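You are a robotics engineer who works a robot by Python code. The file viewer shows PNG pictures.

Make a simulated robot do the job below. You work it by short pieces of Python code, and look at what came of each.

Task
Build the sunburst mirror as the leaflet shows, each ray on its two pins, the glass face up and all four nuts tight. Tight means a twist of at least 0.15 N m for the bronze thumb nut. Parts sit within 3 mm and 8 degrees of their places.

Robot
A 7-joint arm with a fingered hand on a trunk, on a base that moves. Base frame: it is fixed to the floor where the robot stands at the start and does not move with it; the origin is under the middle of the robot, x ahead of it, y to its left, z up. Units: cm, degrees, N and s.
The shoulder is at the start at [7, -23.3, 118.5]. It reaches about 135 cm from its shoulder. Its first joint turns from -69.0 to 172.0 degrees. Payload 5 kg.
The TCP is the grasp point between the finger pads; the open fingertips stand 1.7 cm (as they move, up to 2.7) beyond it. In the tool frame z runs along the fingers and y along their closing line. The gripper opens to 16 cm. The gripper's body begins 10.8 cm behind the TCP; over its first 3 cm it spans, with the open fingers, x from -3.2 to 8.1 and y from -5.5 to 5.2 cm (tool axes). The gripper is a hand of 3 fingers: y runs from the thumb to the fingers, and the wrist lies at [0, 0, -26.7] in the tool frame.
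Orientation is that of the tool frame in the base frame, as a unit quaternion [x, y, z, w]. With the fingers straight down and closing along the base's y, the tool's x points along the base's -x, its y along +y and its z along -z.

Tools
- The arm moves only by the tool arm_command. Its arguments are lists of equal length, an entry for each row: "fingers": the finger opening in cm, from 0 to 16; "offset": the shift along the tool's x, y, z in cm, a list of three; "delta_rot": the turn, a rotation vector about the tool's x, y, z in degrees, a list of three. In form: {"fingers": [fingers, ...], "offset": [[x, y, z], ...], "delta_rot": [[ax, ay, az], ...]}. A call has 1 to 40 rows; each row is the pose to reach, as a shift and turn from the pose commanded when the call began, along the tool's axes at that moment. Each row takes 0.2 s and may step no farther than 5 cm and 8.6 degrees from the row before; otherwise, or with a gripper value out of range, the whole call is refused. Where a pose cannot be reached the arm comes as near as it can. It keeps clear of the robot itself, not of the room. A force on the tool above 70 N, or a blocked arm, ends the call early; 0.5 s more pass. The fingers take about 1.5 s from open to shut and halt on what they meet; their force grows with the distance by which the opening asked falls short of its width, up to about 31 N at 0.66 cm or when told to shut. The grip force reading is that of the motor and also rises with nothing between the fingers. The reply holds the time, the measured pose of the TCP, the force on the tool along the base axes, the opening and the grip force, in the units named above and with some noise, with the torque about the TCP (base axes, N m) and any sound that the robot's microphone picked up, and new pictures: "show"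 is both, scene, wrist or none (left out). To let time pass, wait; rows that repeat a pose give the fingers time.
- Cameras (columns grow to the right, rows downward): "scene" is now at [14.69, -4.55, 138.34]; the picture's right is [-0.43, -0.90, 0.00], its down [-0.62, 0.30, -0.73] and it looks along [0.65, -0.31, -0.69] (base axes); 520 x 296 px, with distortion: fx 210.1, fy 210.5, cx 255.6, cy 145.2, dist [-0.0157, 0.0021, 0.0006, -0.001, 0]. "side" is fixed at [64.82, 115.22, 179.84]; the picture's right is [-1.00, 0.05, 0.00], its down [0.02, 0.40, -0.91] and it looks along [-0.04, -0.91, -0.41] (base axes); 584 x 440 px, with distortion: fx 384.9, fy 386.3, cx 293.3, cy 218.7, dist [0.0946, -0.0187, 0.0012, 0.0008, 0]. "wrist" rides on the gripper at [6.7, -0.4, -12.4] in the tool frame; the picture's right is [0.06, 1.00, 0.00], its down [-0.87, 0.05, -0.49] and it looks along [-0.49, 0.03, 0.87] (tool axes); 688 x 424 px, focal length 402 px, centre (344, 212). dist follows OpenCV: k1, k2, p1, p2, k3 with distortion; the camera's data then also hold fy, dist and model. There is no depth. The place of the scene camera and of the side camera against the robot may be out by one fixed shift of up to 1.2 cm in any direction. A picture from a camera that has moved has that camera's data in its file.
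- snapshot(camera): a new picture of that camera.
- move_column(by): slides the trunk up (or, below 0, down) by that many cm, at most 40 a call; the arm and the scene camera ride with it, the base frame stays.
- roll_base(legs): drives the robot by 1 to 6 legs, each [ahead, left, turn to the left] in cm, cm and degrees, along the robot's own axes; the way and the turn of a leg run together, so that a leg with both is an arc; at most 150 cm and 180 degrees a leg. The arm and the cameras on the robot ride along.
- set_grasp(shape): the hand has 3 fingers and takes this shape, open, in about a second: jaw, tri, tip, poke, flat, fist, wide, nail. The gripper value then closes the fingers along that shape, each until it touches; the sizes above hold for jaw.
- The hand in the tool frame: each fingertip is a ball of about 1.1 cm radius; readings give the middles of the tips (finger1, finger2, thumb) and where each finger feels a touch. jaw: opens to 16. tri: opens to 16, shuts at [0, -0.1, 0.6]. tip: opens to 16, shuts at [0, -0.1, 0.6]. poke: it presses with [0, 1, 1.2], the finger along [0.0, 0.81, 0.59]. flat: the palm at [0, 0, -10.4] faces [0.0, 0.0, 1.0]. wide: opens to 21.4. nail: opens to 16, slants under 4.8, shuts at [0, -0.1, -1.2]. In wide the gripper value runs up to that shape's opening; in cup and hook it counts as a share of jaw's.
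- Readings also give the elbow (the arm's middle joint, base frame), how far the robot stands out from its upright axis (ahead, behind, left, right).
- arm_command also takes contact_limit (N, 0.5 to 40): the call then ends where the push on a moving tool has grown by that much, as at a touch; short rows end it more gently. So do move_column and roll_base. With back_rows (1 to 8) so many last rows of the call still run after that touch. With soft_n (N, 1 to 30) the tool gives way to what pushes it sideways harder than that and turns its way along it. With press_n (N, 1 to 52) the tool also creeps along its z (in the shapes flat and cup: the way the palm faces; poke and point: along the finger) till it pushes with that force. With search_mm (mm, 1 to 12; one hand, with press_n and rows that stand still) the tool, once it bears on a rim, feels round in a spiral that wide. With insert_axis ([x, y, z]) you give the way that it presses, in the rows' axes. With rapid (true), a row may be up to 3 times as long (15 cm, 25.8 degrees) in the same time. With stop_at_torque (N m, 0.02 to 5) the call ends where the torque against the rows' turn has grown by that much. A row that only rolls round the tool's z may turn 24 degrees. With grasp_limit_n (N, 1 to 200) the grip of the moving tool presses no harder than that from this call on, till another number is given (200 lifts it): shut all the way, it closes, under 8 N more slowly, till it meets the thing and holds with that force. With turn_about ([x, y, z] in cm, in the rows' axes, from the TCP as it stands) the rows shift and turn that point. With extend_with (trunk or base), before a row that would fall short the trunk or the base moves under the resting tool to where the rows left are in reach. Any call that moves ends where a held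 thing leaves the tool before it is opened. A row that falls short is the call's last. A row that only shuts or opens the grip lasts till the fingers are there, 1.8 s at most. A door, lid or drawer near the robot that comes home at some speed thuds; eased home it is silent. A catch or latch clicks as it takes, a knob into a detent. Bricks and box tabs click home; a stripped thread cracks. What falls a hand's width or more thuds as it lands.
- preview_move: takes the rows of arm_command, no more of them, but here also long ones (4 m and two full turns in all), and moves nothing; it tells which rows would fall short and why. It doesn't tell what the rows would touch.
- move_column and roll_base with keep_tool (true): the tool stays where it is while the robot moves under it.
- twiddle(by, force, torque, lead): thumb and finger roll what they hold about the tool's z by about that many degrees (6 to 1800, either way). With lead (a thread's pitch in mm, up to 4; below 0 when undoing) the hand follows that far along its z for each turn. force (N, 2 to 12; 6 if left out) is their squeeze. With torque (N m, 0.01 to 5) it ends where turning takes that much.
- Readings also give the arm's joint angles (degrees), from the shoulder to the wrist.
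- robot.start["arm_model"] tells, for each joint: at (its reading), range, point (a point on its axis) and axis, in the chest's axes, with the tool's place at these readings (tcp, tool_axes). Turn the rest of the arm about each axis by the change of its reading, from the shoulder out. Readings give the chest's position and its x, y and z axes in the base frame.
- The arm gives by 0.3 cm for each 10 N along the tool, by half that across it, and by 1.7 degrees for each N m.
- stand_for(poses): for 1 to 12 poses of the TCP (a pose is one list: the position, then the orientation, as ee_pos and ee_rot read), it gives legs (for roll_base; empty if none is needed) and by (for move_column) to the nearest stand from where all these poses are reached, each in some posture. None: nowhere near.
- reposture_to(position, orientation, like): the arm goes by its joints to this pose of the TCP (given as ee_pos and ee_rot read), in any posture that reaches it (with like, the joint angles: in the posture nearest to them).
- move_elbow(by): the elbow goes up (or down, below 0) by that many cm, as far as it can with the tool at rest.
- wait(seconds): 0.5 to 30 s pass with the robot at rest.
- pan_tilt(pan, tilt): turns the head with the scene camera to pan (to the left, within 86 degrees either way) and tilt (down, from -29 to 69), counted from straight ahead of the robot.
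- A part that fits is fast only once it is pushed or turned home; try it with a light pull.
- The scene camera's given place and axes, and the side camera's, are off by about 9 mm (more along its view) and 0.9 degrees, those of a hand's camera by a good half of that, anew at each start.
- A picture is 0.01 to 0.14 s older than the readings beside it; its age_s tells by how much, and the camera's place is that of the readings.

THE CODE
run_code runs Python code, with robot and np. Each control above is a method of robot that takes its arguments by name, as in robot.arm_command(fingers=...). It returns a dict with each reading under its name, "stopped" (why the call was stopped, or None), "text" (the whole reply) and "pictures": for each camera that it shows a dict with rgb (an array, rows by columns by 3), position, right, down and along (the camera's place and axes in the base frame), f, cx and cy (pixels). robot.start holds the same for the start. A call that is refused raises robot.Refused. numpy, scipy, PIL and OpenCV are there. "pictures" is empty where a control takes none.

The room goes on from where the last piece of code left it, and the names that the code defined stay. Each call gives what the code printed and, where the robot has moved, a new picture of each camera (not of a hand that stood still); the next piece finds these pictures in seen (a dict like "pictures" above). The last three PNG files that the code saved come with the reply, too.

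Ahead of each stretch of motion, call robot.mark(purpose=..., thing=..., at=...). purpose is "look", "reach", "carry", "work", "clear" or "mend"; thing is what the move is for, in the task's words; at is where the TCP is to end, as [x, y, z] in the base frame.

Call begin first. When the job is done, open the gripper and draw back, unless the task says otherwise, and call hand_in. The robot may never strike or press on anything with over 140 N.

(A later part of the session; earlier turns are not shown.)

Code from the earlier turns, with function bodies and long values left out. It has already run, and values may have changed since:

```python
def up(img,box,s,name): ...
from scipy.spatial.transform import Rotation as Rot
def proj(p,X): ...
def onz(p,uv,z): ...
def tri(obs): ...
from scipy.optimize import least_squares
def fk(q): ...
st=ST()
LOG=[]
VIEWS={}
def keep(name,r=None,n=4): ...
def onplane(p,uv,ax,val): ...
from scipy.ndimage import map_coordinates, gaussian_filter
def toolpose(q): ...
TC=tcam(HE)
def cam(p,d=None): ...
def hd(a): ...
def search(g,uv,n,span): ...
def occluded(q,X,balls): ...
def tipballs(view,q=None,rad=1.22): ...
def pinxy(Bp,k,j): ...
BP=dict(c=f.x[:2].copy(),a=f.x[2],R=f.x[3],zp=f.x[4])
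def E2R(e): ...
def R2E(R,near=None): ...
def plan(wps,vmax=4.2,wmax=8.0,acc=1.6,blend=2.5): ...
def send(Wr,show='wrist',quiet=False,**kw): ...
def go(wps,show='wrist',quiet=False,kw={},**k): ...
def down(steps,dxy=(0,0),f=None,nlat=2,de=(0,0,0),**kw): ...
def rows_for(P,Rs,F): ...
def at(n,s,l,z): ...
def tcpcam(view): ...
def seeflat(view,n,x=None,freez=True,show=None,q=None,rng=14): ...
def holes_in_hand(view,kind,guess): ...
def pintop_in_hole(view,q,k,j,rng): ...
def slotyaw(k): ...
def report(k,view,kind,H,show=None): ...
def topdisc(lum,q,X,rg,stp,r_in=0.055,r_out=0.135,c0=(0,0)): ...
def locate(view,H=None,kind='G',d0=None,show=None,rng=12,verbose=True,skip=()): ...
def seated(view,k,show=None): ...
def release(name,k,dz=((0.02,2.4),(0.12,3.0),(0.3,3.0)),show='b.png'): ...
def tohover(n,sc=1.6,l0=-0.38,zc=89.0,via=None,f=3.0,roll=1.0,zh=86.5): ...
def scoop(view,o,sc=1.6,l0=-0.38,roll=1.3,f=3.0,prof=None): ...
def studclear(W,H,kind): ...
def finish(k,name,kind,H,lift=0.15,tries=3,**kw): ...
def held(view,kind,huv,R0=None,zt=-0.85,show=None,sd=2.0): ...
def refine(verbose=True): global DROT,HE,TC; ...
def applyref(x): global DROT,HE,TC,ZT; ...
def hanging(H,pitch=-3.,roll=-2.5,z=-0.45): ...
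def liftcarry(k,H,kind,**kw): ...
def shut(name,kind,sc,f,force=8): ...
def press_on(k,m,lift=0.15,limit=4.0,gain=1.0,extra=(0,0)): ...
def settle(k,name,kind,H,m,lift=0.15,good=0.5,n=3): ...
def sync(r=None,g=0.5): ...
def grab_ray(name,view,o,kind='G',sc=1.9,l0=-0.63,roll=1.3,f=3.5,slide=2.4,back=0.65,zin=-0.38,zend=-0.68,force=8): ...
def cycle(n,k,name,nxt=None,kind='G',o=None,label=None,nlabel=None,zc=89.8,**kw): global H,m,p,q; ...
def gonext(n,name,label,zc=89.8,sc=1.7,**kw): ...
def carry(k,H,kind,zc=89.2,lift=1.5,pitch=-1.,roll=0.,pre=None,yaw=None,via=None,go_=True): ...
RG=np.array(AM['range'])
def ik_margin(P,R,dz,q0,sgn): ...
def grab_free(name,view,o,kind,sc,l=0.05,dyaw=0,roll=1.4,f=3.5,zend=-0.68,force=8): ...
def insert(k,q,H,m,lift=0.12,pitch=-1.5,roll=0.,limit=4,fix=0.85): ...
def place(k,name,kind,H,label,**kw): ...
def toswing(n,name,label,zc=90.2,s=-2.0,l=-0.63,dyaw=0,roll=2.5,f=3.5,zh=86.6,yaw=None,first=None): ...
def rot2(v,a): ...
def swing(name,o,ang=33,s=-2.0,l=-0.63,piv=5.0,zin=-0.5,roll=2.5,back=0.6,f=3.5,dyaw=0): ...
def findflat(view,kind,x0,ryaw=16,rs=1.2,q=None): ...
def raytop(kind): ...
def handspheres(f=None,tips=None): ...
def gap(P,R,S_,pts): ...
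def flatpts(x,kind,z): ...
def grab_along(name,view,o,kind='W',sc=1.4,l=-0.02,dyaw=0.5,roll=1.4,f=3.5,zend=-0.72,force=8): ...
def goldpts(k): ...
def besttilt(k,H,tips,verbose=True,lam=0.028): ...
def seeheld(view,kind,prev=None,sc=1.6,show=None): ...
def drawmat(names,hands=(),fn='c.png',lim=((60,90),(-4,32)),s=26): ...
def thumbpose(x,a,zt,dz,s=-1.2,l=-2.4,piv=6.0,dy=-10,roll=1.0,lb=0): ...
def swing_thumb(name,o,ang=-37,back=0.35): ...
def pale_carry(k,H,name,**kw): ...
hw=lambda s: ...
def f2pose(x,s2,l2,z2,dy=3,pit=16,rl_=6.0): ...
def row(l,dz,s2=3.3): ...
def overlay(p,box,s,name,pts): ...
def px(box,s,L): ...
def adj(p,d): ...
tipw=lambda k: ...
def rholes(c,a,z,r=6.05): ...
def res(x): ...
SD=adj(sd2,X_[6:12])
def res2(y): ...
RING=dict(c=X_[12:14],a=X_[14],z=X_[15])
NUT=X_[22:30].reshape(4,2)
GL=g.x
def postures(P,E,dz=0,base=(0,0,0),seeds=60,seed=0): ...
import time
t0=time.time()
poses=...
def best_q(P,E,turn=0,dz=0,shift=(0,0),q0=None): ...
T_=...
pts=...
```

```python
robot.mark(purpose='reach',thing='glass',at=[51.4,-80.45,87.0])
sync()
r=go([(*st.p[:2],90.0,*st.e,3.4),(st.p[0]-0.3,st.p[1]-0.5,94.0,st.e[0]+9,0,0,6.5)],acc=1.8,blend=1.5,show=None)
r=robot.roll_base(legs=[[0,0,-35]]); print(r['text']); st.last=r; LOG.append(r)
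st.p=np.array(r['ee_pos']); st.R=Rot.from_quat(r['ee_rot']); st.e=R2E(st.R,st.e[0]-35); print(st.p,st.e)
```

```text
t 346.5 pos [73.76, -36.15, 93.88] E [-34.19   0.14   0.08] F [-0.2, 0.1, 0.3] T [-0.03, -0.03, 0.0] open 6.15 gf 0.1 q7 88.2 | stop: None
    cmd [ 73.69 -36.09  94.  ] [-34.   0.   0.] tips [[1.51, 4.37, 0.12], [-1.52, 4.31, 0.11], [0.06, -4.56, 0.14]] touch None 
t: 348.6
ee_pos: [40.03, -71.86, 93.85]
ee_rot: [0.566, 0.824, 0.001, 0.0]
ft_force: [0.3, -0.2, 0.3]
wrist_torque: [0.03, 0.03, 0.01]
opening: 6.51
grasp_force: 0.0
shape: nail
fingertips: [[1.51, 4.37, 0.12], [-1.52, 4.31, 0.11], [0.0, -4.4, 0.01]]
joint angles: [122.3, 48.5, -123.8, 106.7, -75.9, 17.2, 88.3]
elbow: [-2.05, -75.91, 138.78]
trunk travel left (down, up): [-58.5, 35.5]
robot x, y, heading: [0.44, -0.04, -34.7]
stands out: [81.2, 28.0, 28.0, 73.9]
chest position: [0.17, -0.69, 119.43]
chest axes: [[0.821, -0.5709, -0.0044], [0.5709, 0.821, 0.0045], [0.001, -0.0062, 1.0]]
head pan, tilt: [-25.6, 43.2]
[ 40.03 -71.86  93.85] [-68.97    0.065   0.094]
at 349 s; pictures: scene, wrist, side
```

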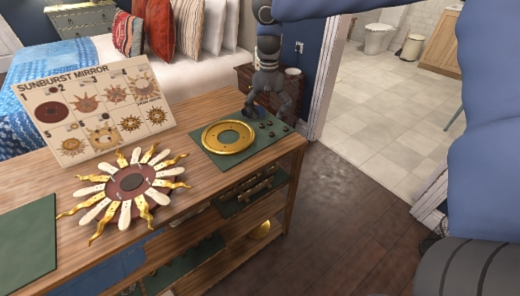

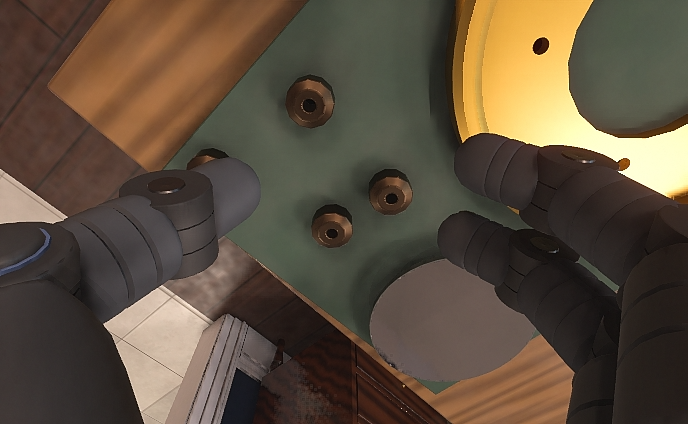

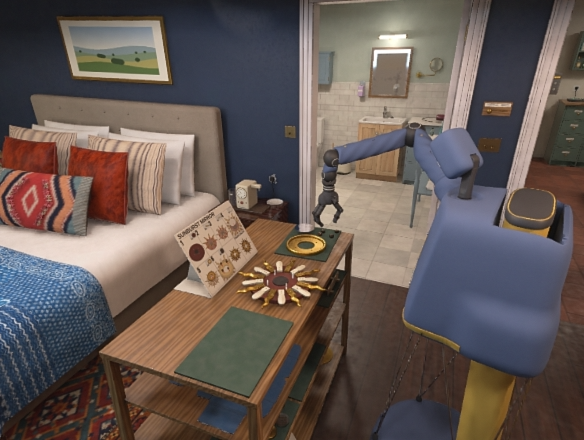

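```python
p=keep('mat_a',n=8); qa=tcpcam(p)
up(p['rgb'],(270,60,430,260),5,'a.png'); up(p['rgb'],(340,220,570,400),5,'b.png'); up(p['rgb'],(420,0,688,210),4.5,'c.png')
print(proj(qa,np.c_[NUT,[86.0]*4]).round(1),proj(qa,GL[:3]),proj(qa,rholes(RING['c'],RING['a'],RING['z'])).round(1))
```

```text
[[392.5 190.5]
 [332.2 226.7]
 [311.2  98.4]
 [208.1 169.9]] [[452.798 317.153]] [[ 800.4   40.5]
 [ 626.9  157.8]
 [ 546.2   34.6]
 [ 737.9 -127.1]]
at 349 s; pictures: a.png, b.png, c.png
```

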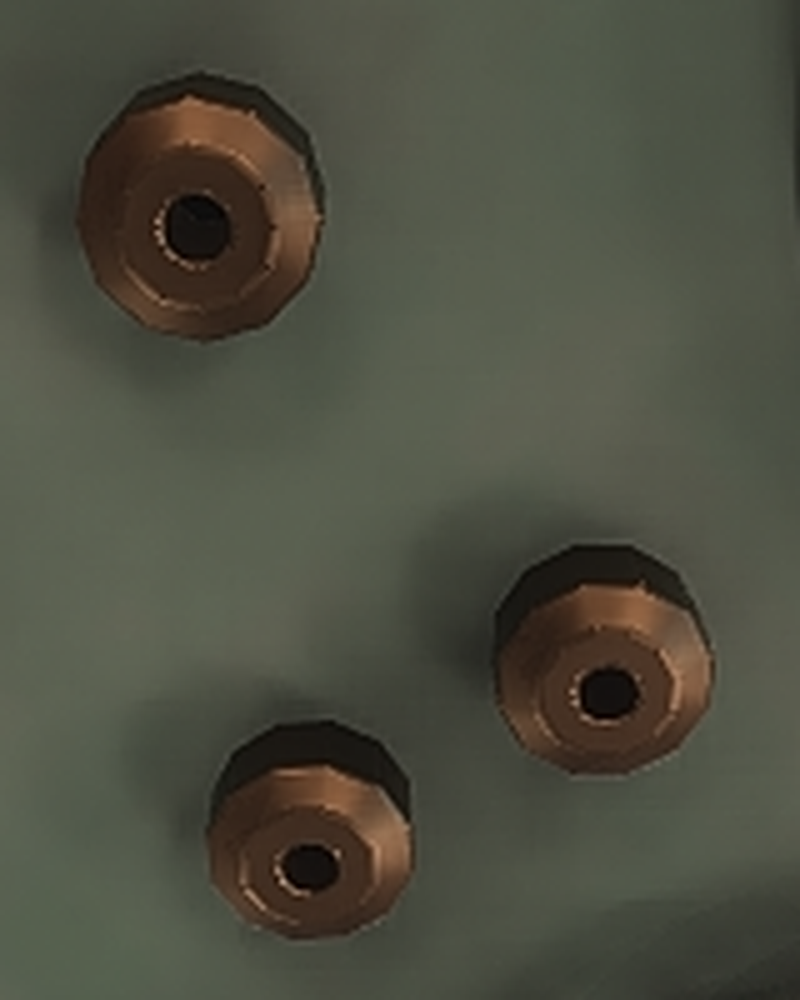

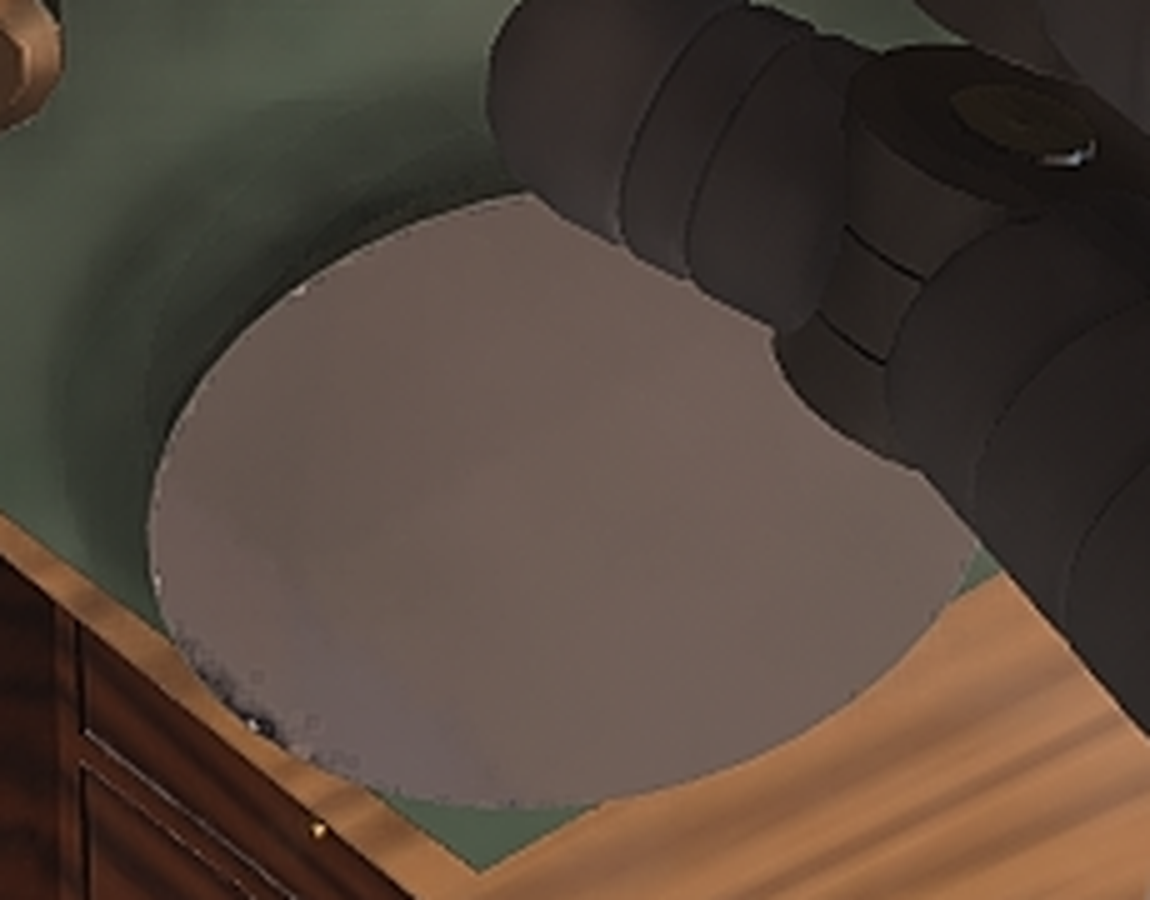

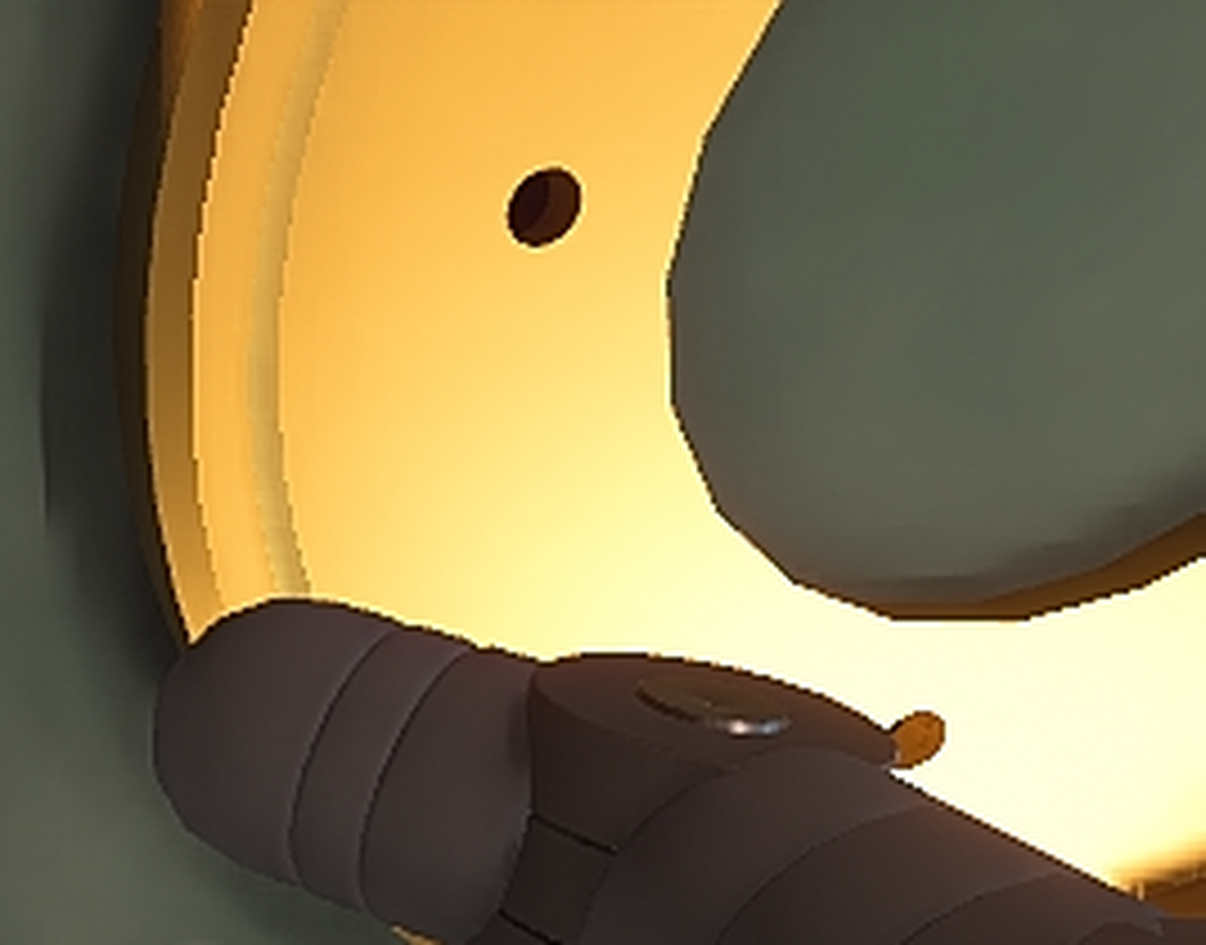

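```python
def pvw(W):
    t=robot.preview_move(**rows_for([w[:3] for w in W[:40]],[E2R(w[3:6]) for w in W[:40]],np.array(W)[:40,6]))['text'].split('fingertips')[0].strip(); print('preview:',t[:200]); return 'every row' in t
W=plan([(50.6,-79.8,92.6,-53,0,0,13.0),(51.4,-80.45,90.4,-52,0,0,13.0)],acc=1.5,blend=2.0,wmax=8.4)
if pvw(W):
    r=send(W); p=keep('gl_a',n=6); up(p['rgb'],(0,0,688,424),2,'a.png')
```

```text
preview: every row is in reach
t 350.4 pos [51.29, -80.37, 90.46] E [-52.31   0.1   -0.05] F [0.0, -0.1, -0.4] T [-0.01, 0.04, 0.02] open 12.9 gf 0.0 q7 60.9 | stop: None
    cmd [ 51.4  -80.45  90.4 ] [-52.   0.   0.] tips [[1.56, 7.48, 0.74], [-1.51, 7.46, 0.63], [0.01, -7.69, 0.56]] touch None
at 350 s; pictures: scene, wrist, side, a.png
```

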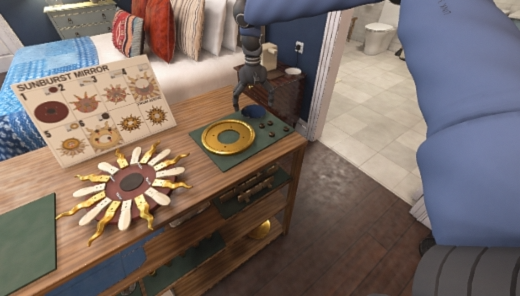

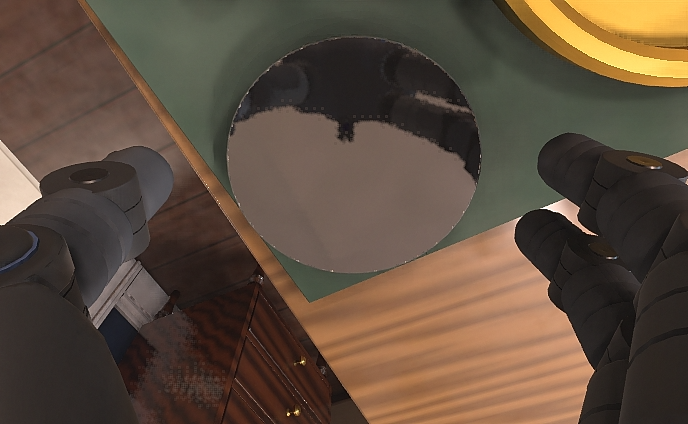

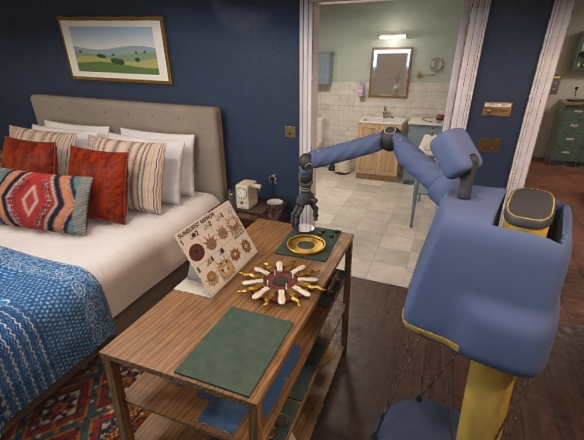

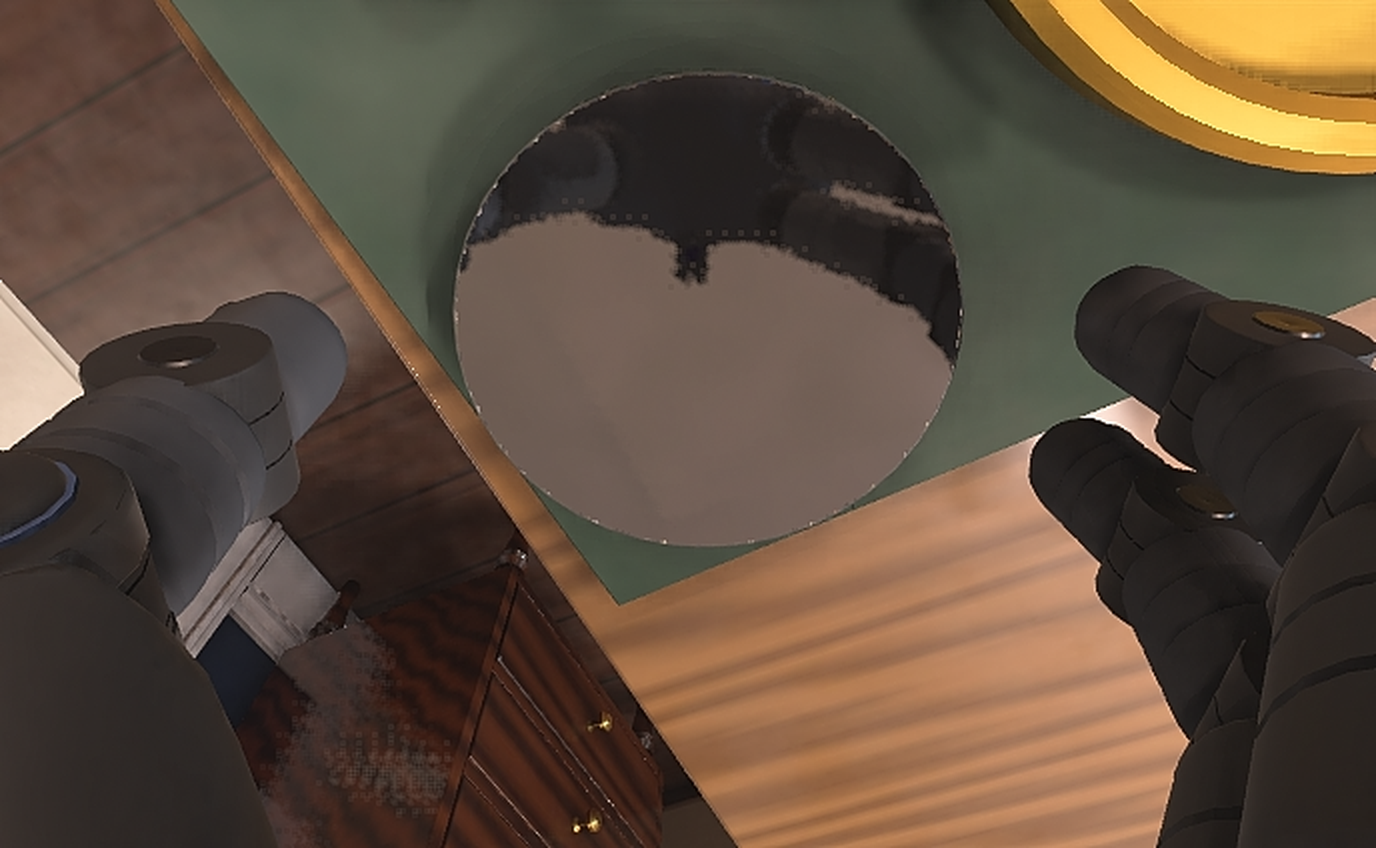

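```python
qb=tcpcam(VIEWS['gl_a'])
def circedges(q,img,c,r_,z,angs,span,balls=()):
    g=img.astype(float); M=[]
    for a in angs:
        X=np.array([[*(c+r_*hd(a)),z],[*(c+r_*hd(a+0.1)),z]])
        if len(balls) and occluded(q,X[0],balls): continue
        u,v=proj(q,X)
        if not(span+3<u[0]<685-span and span+3<u[1]<421-span): continue
        t=(v-u)/np.linalg.norm(v-u); n=np.array([-t[1],t[0]]); o,s=search(g,u,n,span)
        if s>6: M.append((a,u+o*n,n,s))
    return M
Ga=px((340,220),5,[(530,193),(400,228),(300,290),(200,385),(152,490),(152,570),(175,640),(300,758),(400,795),(520,808),(640,796),(800,735),(900,657),(970,560)])
Gb=px((0,0),2,[(455,305),(490,190),(570,113),(705,72),(850,110),(930,200),(963,315),(930,425),(850,507),(705,547),(560,503),(485,420)])
def res2(y): return np.r_[np.linalg.norm(onz(qa,Ga,y[2])[:,:2]-y[:2],axis=1)-y[3],np.linalg.norm(onz(qb,Gb,y[2])[:,:2]-y[:2],axis=1)-y[3]]
g=least_squares(res2,GL); print(g.x.round(2),g.fun.round(2)); GL=g.x
for it in range(2):
    M=circedges(qb,VIEWS['gl_a']['rgb'],GL[:2],GL[3],GL[2],range(0,360,5),2.5); Gb=np.array([m_[1] for m_ in M])
    g=least_squares(res2,GL,loss='cauchy',f_scale=0.03); GL=g.x; print(GL.round(3),np.median(np.abs(g.fun)))
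print('mat corner',tri([(qa,px((340,220),5,[(480,871)])[0]),(qb,px((0,0),2,[(621,605)])[0])]))
up(VIEWS['gl_a']['rgb'],(215,20,495,200),4.5,'a.png')
```

```text
[ 51.69 -80.89  86.75   5.52] [ 0.01  0.06 -0.01  0.05  0.08  0.06  0.07  0.07  0.08  0.07  0.08  0.01 -0.06 -0.07 -0.11 -0.07 -0.05  0.    0.04 -0.05  0.04  0.03  0.03 -0.06 -0.11 -0.17]
[ 51.745 -80.885  86.661   5.501] 0.015443278101506586
[ 51.752 -80.884  86.655   5.501] 0.0172031903809593
mat corner (array([ 55.733, -89.213,  85.049]), [array([ 1.021, -0.502]), array([-1.555,  0.367])])
at 350 s; pictures: a.png
```

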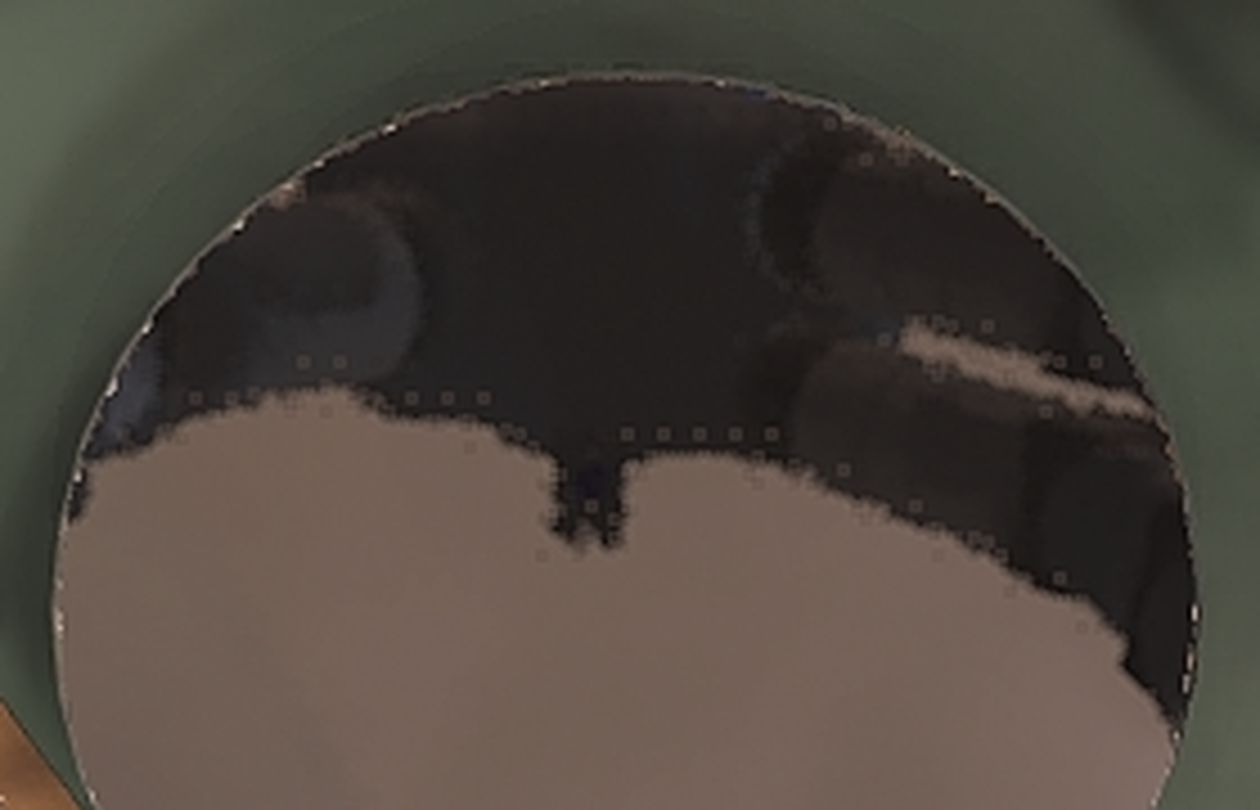

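```python
for uv,xv in (((89,176),1.2),((644,162),2.7),((602,249),-0.3)): print(onplane(TC,[uv],0,xv).round(2))
P0,R0=toolpose(qb); e0=R2E(R0,st.e[0]); Pt=np.r_[GL[:2],86.56+0.58]; tgt=st.p+(Pt-P0); et=st.e+np.array([0,0-e0[1],0.4-e0[2]])
W=plan([(*tgt[:2],89.2,*et,12.6),(*tgt,*et,12.0)],acc=0.9,blend=0.7)
r=send(W); p=keep('gl_b',n=6); qc=tcpcam(p)
M=circedges(qc,p['rgb'],GL[:2],GL[3],GL[2],range(0,360,5),7,tipballs(p,qc)); Gc=np.array([m_[1] for m_ in M])
for fr in (0,1):
    g=least_squares(lambda y:np.linalg.norm(onz(qc,Gc,y[2] if fr==0 else GL[2])[:,:2]-y[:2],axis=1)-(5.5 if fr==0 else y[2]),[*GL[:2],GL[2] if fr==0 else 5.5],loss='cauchy',f_scale=0.03); print(g.x.round(2),np.median(np.abs(g.fun)),len(M))
P1,R1=toolpose(qc); print(P1.round(2),R1.inv().apply(np.r_[g.x[:2],GL[2]]-P1).round(2))
```

```text
[[ 1.2  -7.84 -1.79]]
[[ 2.7   7.73 -2.1 ]]
[[-0.3   7.78 -1.95]]
t 351.6 pos [51.88, -81.05, 87.14] E [-51.85  -0.01   0.51] F [-0.1, -0.6, -0.7] T [-0.03, -0.02, -0.02] open 12.2 gf 0.1 q7 60.1 | stop: None
    cmd [ 51.86 -80.96  87.08] [-52.    -0.1    0.45] tips [[1.56, 6.99, 0.65], [-1.47, 7.26, 0.7], [0.12, -7.24, 0.45]] touch None 
[ 51.85 -81.01  86.73] 0.01100231644784433 72
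[ 51.88 -81.03   5.53] 0.010965674745383236 72
[ 51.88 -81.05  87.14] [0.02 0.   0.49]
at 352 s; pictures: scene, wrist, side
```

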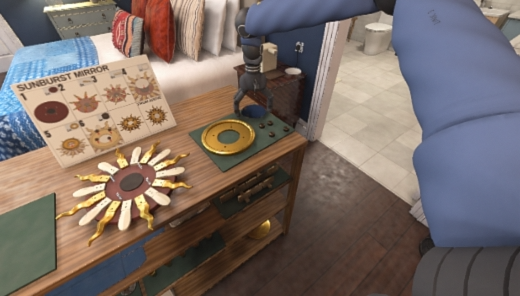

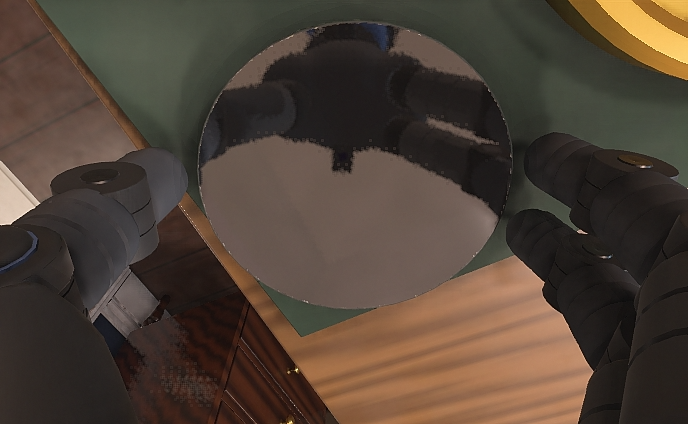

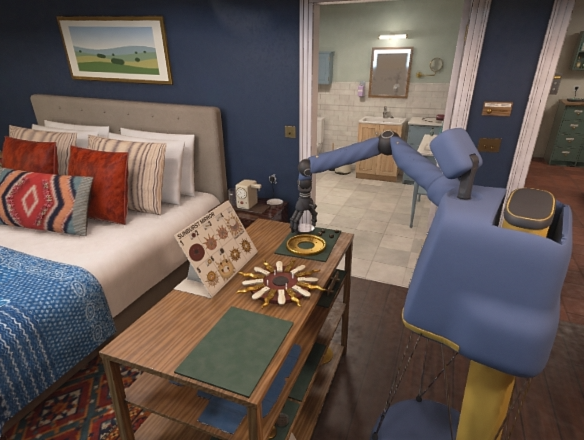

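```python
r=send([[*(st.p+[0,0,0.1]),*st.e,11.7],[*(st.p+[0,0,0.1]),*st.e,0]],grasp_limit_n=8); p=keep('gl_shut',n=4)
def seeglass(view,g0,span=6,free_tilt=True,R_=5.51):
    """glass's top circle in the tool frame: centre, and tilt"""
    x=np.array(g0,float); B=tipballs(view); g=view['rgb'].astype(float)
    def circ(x,A): return x[:3]+Rot.from_rotvec(np.radians([x[3],x[4],0])).apply(np.c_[R_*np.cos(A),R_*np.sin(A),0*A])
    for sp in (span,2.5,1.5):
        A=np.radians(np.arange(0,360,4.)); X=circ(x,A); U=proj(TC,X); V=proj(TC,circ(x,A+0.002)); M=[]
        for a,X1,u,v in zip(A,X,U,V):
            if occluded(TC,X1,[(c,r_+0.05) for c,r_ in B]) or not(8<u[0]<680 and 8<u[1]<416): continue
            t=(v-u)/np.linalg.norm(v-u); n=np.array([-t[1],t[0]]); o_,s=search(g,u,n,sp)
            if s>6: M.append((a,u+o_*n,n))
        A=np.array([m_[0] for m_ in M]); PU=np.array([m_[1] for m_ in M]); N=np.array([m_[2] for m_ in M])
        f=least_squares(lambda y:np.r_[((proj(TC,circ(y,A))-PU)*N).sum(1),y[3:]*(0.1 if free_tilt else 5)],x,loss='cauchy',f_scale=0.4); x=f.x
    print('glass in hand',x.round(2),'rms',np.round(1.48*np.median(np.abs(f.fun[:-2])),2),len(M)); return x
HG=seeglass(p,[0,0,0.55,0,0])
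```

```text
t 352.9 pos [51.83, -81.08, 87.16] E [-51.85  -0.01   0.51] F [0.6, 0.1, -0.4] T [0.04, 0.01, -0.04] open 10.66 gf 8.1 q7 60.1 | stop: None
    cmd [ 51.86 -80.96  87.18] [-52.    -0.1    0.45] tips [[1.49, 6.44, 0.56], [-1.47, 6.28, 0.63], [-0.05, -6.74, 0.48]] touch [[1.22, 5.44, 0.65], [-1.29, 5.38, 0.62], [0.05, -5.65, 0.56]] 
glass in hand [ 0.03 -0.11  0.45  0.3   0.11] rms 0.39 78
at 353 s; pictures: scene, wrist, side
```

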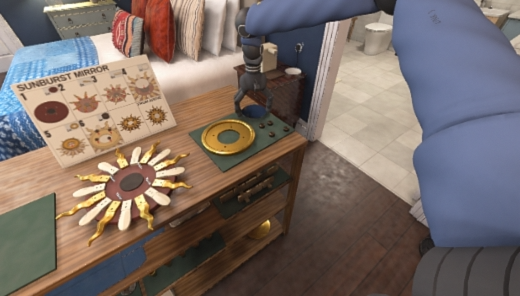

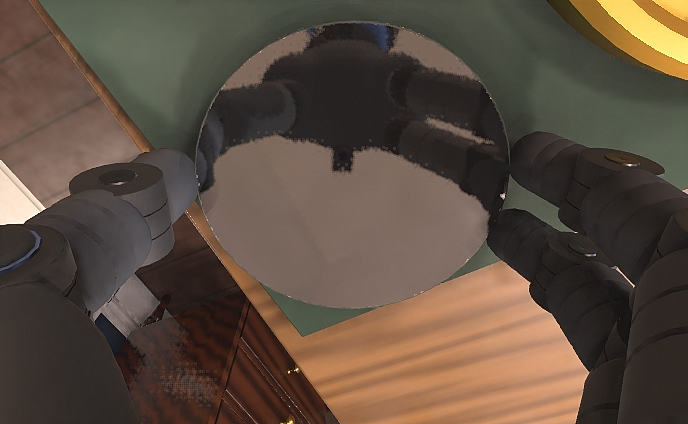

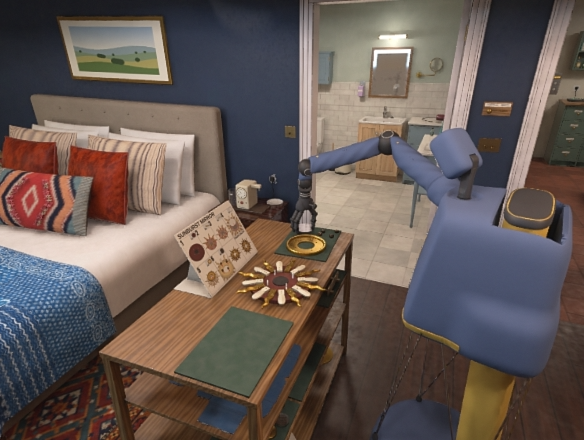

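```python
robot.mark(purpose='carry',thing='glass',at=[65.8,-28.0,87.7])
sync(); c=BP['c']; ya=BP['a']
W=plan([(*st.p[:2],88.6,*st.e,0),(st.p[0]+0.3,st.p[1]+1.2,91.6,st.e[0]+1,0,0.3,0),(*(c-0.6*hd(72)),91.7,ya,0,0.2,0),(*c,90.3,ya,0,0.2,0)],acc=0.9,blend=1.4,vmax=3.8)
if pvw(W):
    r=send(W); p=keep('gl_hover',n=6); HG=seeglass(p,HG); up(p['rgb'],(0,0,688,424),2,'a.png')
```

```text
preview: every row is in reach
t 357.2 pos [66.0, -27.85, 90.18] E [-21.09  -0.16   0.38] F [0.8, -0.8, -1.0] T [0.02, 0.0, 0.0] open 10.31 gf 8.0 q7 79.3 | stop: None
    cmd [ 65.8  -27.99  90.3 ] [-21.16   0.     0.2 ] tips [[1.53, 6.2, 0.56], [-1.48, 6.08, 0.59], [-0.01, -6.56, 0.51]] touch [[1.22, 5.46, 0.57], [-1.29, 5.29, 0.64], [0.17, -5.56, 0.51]] 
glass in hand [ 0.05 -0.14  0.5   0.01 -0.25] rms 0.47 72
at 357 s; pictures: scene, wrist, side, a.png
```

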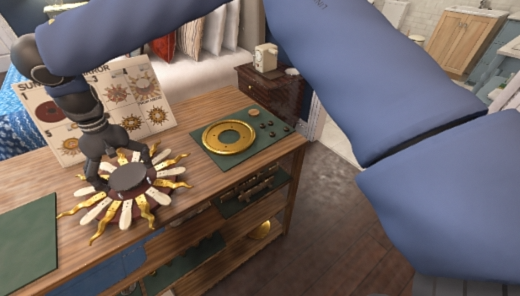

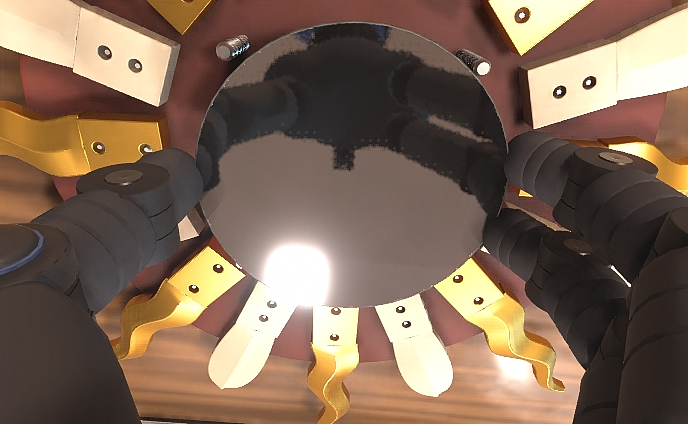

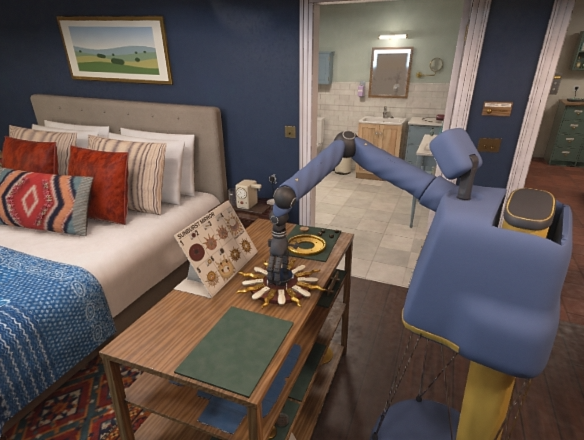

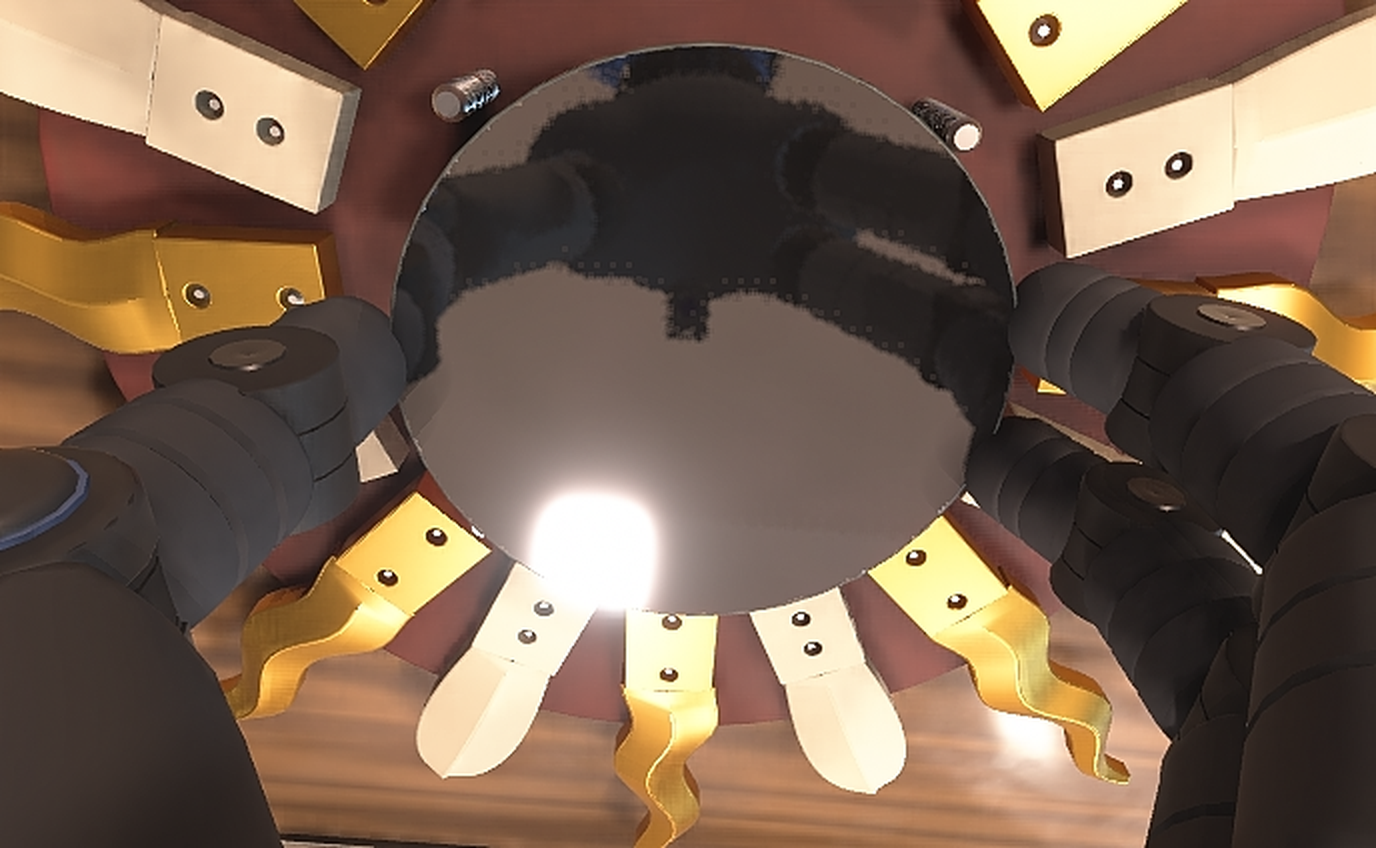

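```python
def studxy(k,z=88.6): return np.r_[BP['c']+6.05*hd(BP['a']+22.5*k),z]
def locate2(view,man=None,hidden=lambda q,X:False,d0=None,rg=2.5,sp=0.5,verbose=True):
    d=np.zeros(6) if d0 is None else np.array(d0,float); prior=lambda x:np.r_[x[:3]/[0.25,0.25,0.5],x[3:]/sp]
    if man:
        X=np.array([a for a,b in man]); UV=np.array([b for a,b in man]); d=least_squares(lambda x:np.r_[(proj(cam(view,x),X)-UV).ravel()/0.7,prior(x)],d).x
    img=view['rgb'].astype(float); lum=gaussian_filter(img[...,1:].mean(2),0.5)
    for it,rg_ in enumerate((rg,1.5)):
        q=cam(view,d); B=tipballs(view,q); obs=[]
        for k in range(16):
            for j in(0,1):
                X=pinxy(BP,k,j); uv=proj(q,X)[0]
                if (X-q['position'])@q['along']<4 or not(10<uv[0]<678 and 10<uv[1]<414) or hidden(q,X) or occluded(q,X,[(c,r_+0.1) for c,r_ in B]): continue
                u,s=topdisc(lum,q,X,rg_,0.25)
                if s>30: obs.append((X,u,(k,j)))
        X=np.array([o_[0] for o_ in obs]); UV=np.array([o_[1] for o_ in obs])
        d=least_squares(lambda x:np.r_[(proj(cam(view,x),X)-UV).ravel()/0.3,prior(x)],d,loss='soft_l1',f_scale=1.2).x
    q=cam(view,d); e=proj(q,X)-UV; view['d']=d
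    if verbose: print('locate d',d.round(2),' '.join('%d.%d:%.1f,%.1f'%(*o_[2],*ee) for o_,ee in zip(obs,e)))
    return d,q
def byglass(HG):
    def hid(q,X):
        P,R=toolpose(q); a=R.inv().apply(q['position']-P); b=R.inv().apply(X-P); t=(HG[2]-a[2])/(b[2]-a[2]); return np.linalg.norm((a+t*(b-a))[:2]-HG[:2])<5.75
    return hid
man=[(pinxy(BP,*kj),px((0,0),2,[uv])[0]) for kj,uv in (((11,1),(215,104)),((11,0),(274,131)),((5,0),(1118,184)),((5,1),(1176,165)),((14,1),(387,575)),((2,1),(957,598)),((0,1),(668,672)))]
d,q=locate2(p,man,byglass(HG)); P,R=toolpose(q); G=P+R.apply(HG[:3]); print('glass centre - base centre',(G[:2]-BP['c']).round(2),'z',G[2].round(2),R2E(R,-21).round(2))
print(proj(q,[studxy(10),studxy(6)]).round(1),px((0,0),2,[(448,104),(966,136)]))
```

```text
locate d [-0.02  0.19  0.02 -0.01  0.12 -0.03] 0.1:-0.0,0.2 1.0:-0.1,-0.2 1.1:0.1,-0.3 2.0:-0.1,0.1 2.1:-0.1,0.2 5.0:-0.1,0.0 5.1:-0.0,-0.0 6.0:0.1,0.0 11.0:-0.1,0.1 11.1:-0.2,-0.2 12.1:0.1,-0.0 14.0:0.1,0.0 14.1:0.2,-0.2 15.0:0.0,0.3 15.1:0.1,0.1
glass centre - base centre [0.06 0.14] z 89.63 [-21.08   0.01   0.29]
[[223.1  51.8]
 [482.9  68.4]] [[223.5  51.5]
 [482.5  67.5]]
at 357 s; pictures: none, as the robot has not moved
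```

```python
dxy=BP['c']-G[:2]; dz=G[2]-86.95; print(dz)
r=down([0.1,0.25,0.35,0.4,0.4,0.35,0.25,0.2,0.15,0.12,dz-2.57],dxy=dxy,nlat=2,f=0,contact_limit=3.5)
p=keep('gl_down',n=6); HG=seeglass(p,HG); d,q=locate2(p,None,byglass(HG),d0=d,rg=4); P,R=toolpose(q); G=P+R.apply(HG[:3]); print('glass centre - base centre',(G[:2]-BP['c']).round(2),'z',G[2].round(2),R2E(R,-21).round(2))
up(p['rgb'],(0,0,688,424),2,'a.png')
```

```text
2.676435511897594
t 360.2 pos [65.95, -28.03, 87.65] E [-20.98  -0.05   0.36] F [1.0, 1.3, 0.4] T [0.08, 0.0, 0.01] open 10.3 gf 8.1 q7 79.1 | stop: stopped in row 11: the force on the tool changed by as much as was asked; the commanded pose now lies on the row's line, as far along as the tool got
    cmd [ 65.74 -28.13  87.65] [-21.16   0.     0.2 ] tips [[1.53, 6.2, 0.56], [-1.48, 6.16, 0.54], [-0.04, -6.52, 0.51]] touch [[1.25, 5.6, 0.76], [-1.36, 5.45, 0.76], [0.12, -5.84, 0.58]] 
glass in hand [ 0.04 -0.12  0.5  -0.43 -0.03] rms 0.37 74
locate d [ 0.09 -0.06 -0.1  -0.07  0.1   0.1 ] 0.0:-0.1,0.2 0.1:0.4,-0.0 1.0:-0.2,-0.3 1.1:-0.0,0.2 2.0:-0.1,0.1 2.1:0.1,0.1 5.0:-0.1,0.1 5.1:0.0,0.0 6.0:-0.1,0.0 11.0:-0.1,-0.1 11.1:-0.1,-0.2 14.0:0.4,0.1 14.1:0.1,-0.0 15.0:0.3,-0.5 15.1:-0.0,0.1
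glass centre - base centre [ 0.02 -0.02] z 87.25 [-21.08  -0.07   0.46]
at 360 s; pictures: scene, wrist, side, a.png
```

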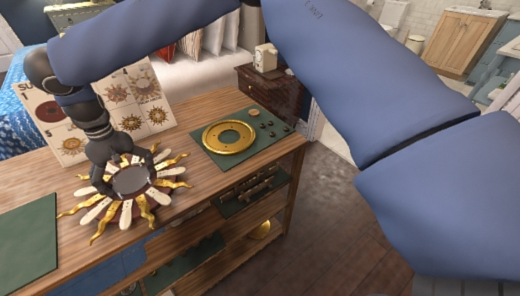

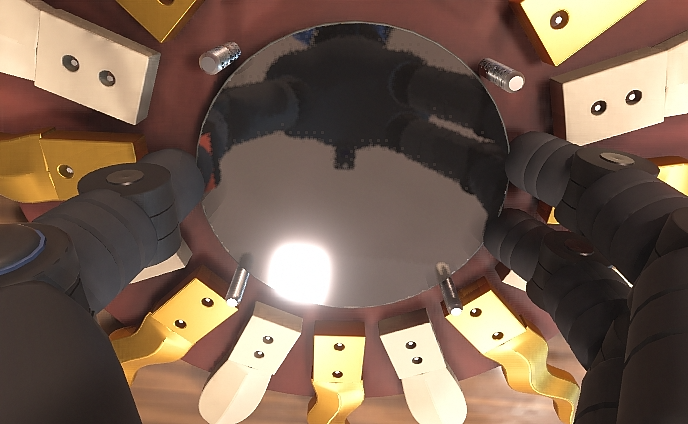

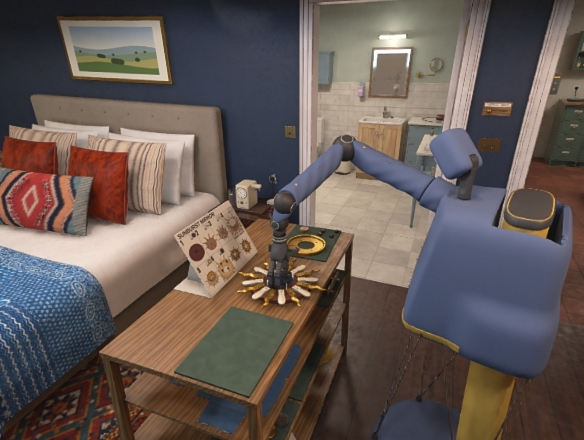

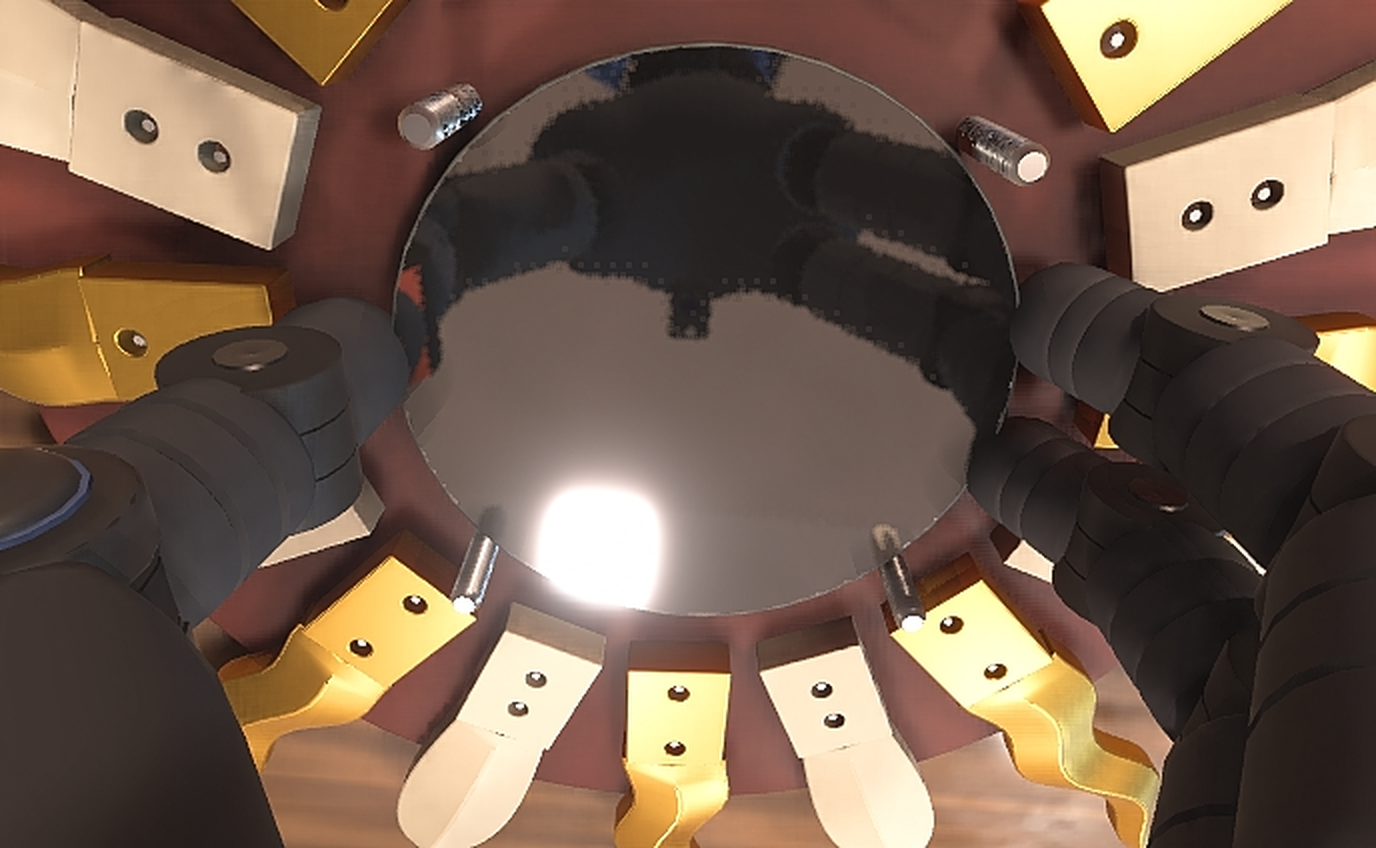

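```python
robot.mark(purpose='clear',thing='glass',at=[*map(float,st.p[:2]),88.0])
r=send([[*st.p,*st.e,11.2],[*(st.p+[0,0,0.15]),*st.e,11.25]])
p=keep('gl_rel',n=6); HG2=seeglass(p,HG+[0,0,0.5,0,0]); d,q=locate2(p,None,byglass(HG2),d0=d,rg=4); P,R=toolpose(q); G=P+R.apply(HG2[:3]); print('glass centre - base centre',(G[:2]-BP['c']).round(2),'z',G[2].round(2),R2E(R,-21).round(2))
```

```text
t 361.9 pos [65.87, -28.03, 87.89] E [-20.98  -0.07   0.25] F [0.5, 2.9, -1.3] T [0.01, 0.01, 0.02] open 11.03 gf 0.1 q7 79.2 | stop: None
    cmd [ 65.74 -28.13  87.8 ] [-21.16   0.     0.2 ] tips [[1.46, 6.47, 0.69], [-1.48, 6.39, 0.75], [0.01, -6.61, 0.57]] touch [[2.04, 7.25, 1.06], [-2.15, 7.06, 1.01], [-0.05, -7.51, 0.8]] 
glass in hand [ 0.06  0.    0.75  1.57 -0.71] rms 0.58 79
locate d [-0.02  0.06 -0.08  0.04  0.15 -0.05] 0.0:-0.0,0.0 0.1:0.1,0.2 1.0:0.0,-0.1 1.1:0.0,0.1 2.0:0.1,-0.3 2.1:-0.2,0.1 5.0:0.3,0.4 5.1:-0.2,-0.0 6.0:-0.1,-0.1 11.0:-0.2,-0.1 11.1:-0.0,-0.1 14.0:0.3,-0.3 14.1:0.2,0.1 15.0:-0.0,0.0 15.1:0.0,-0.0
glass centre - base centre [0.04 0.12] z 87.08 [-21.06  -0.03   0.2 ]
at 362 s; pictures: scene, wrist, side
```

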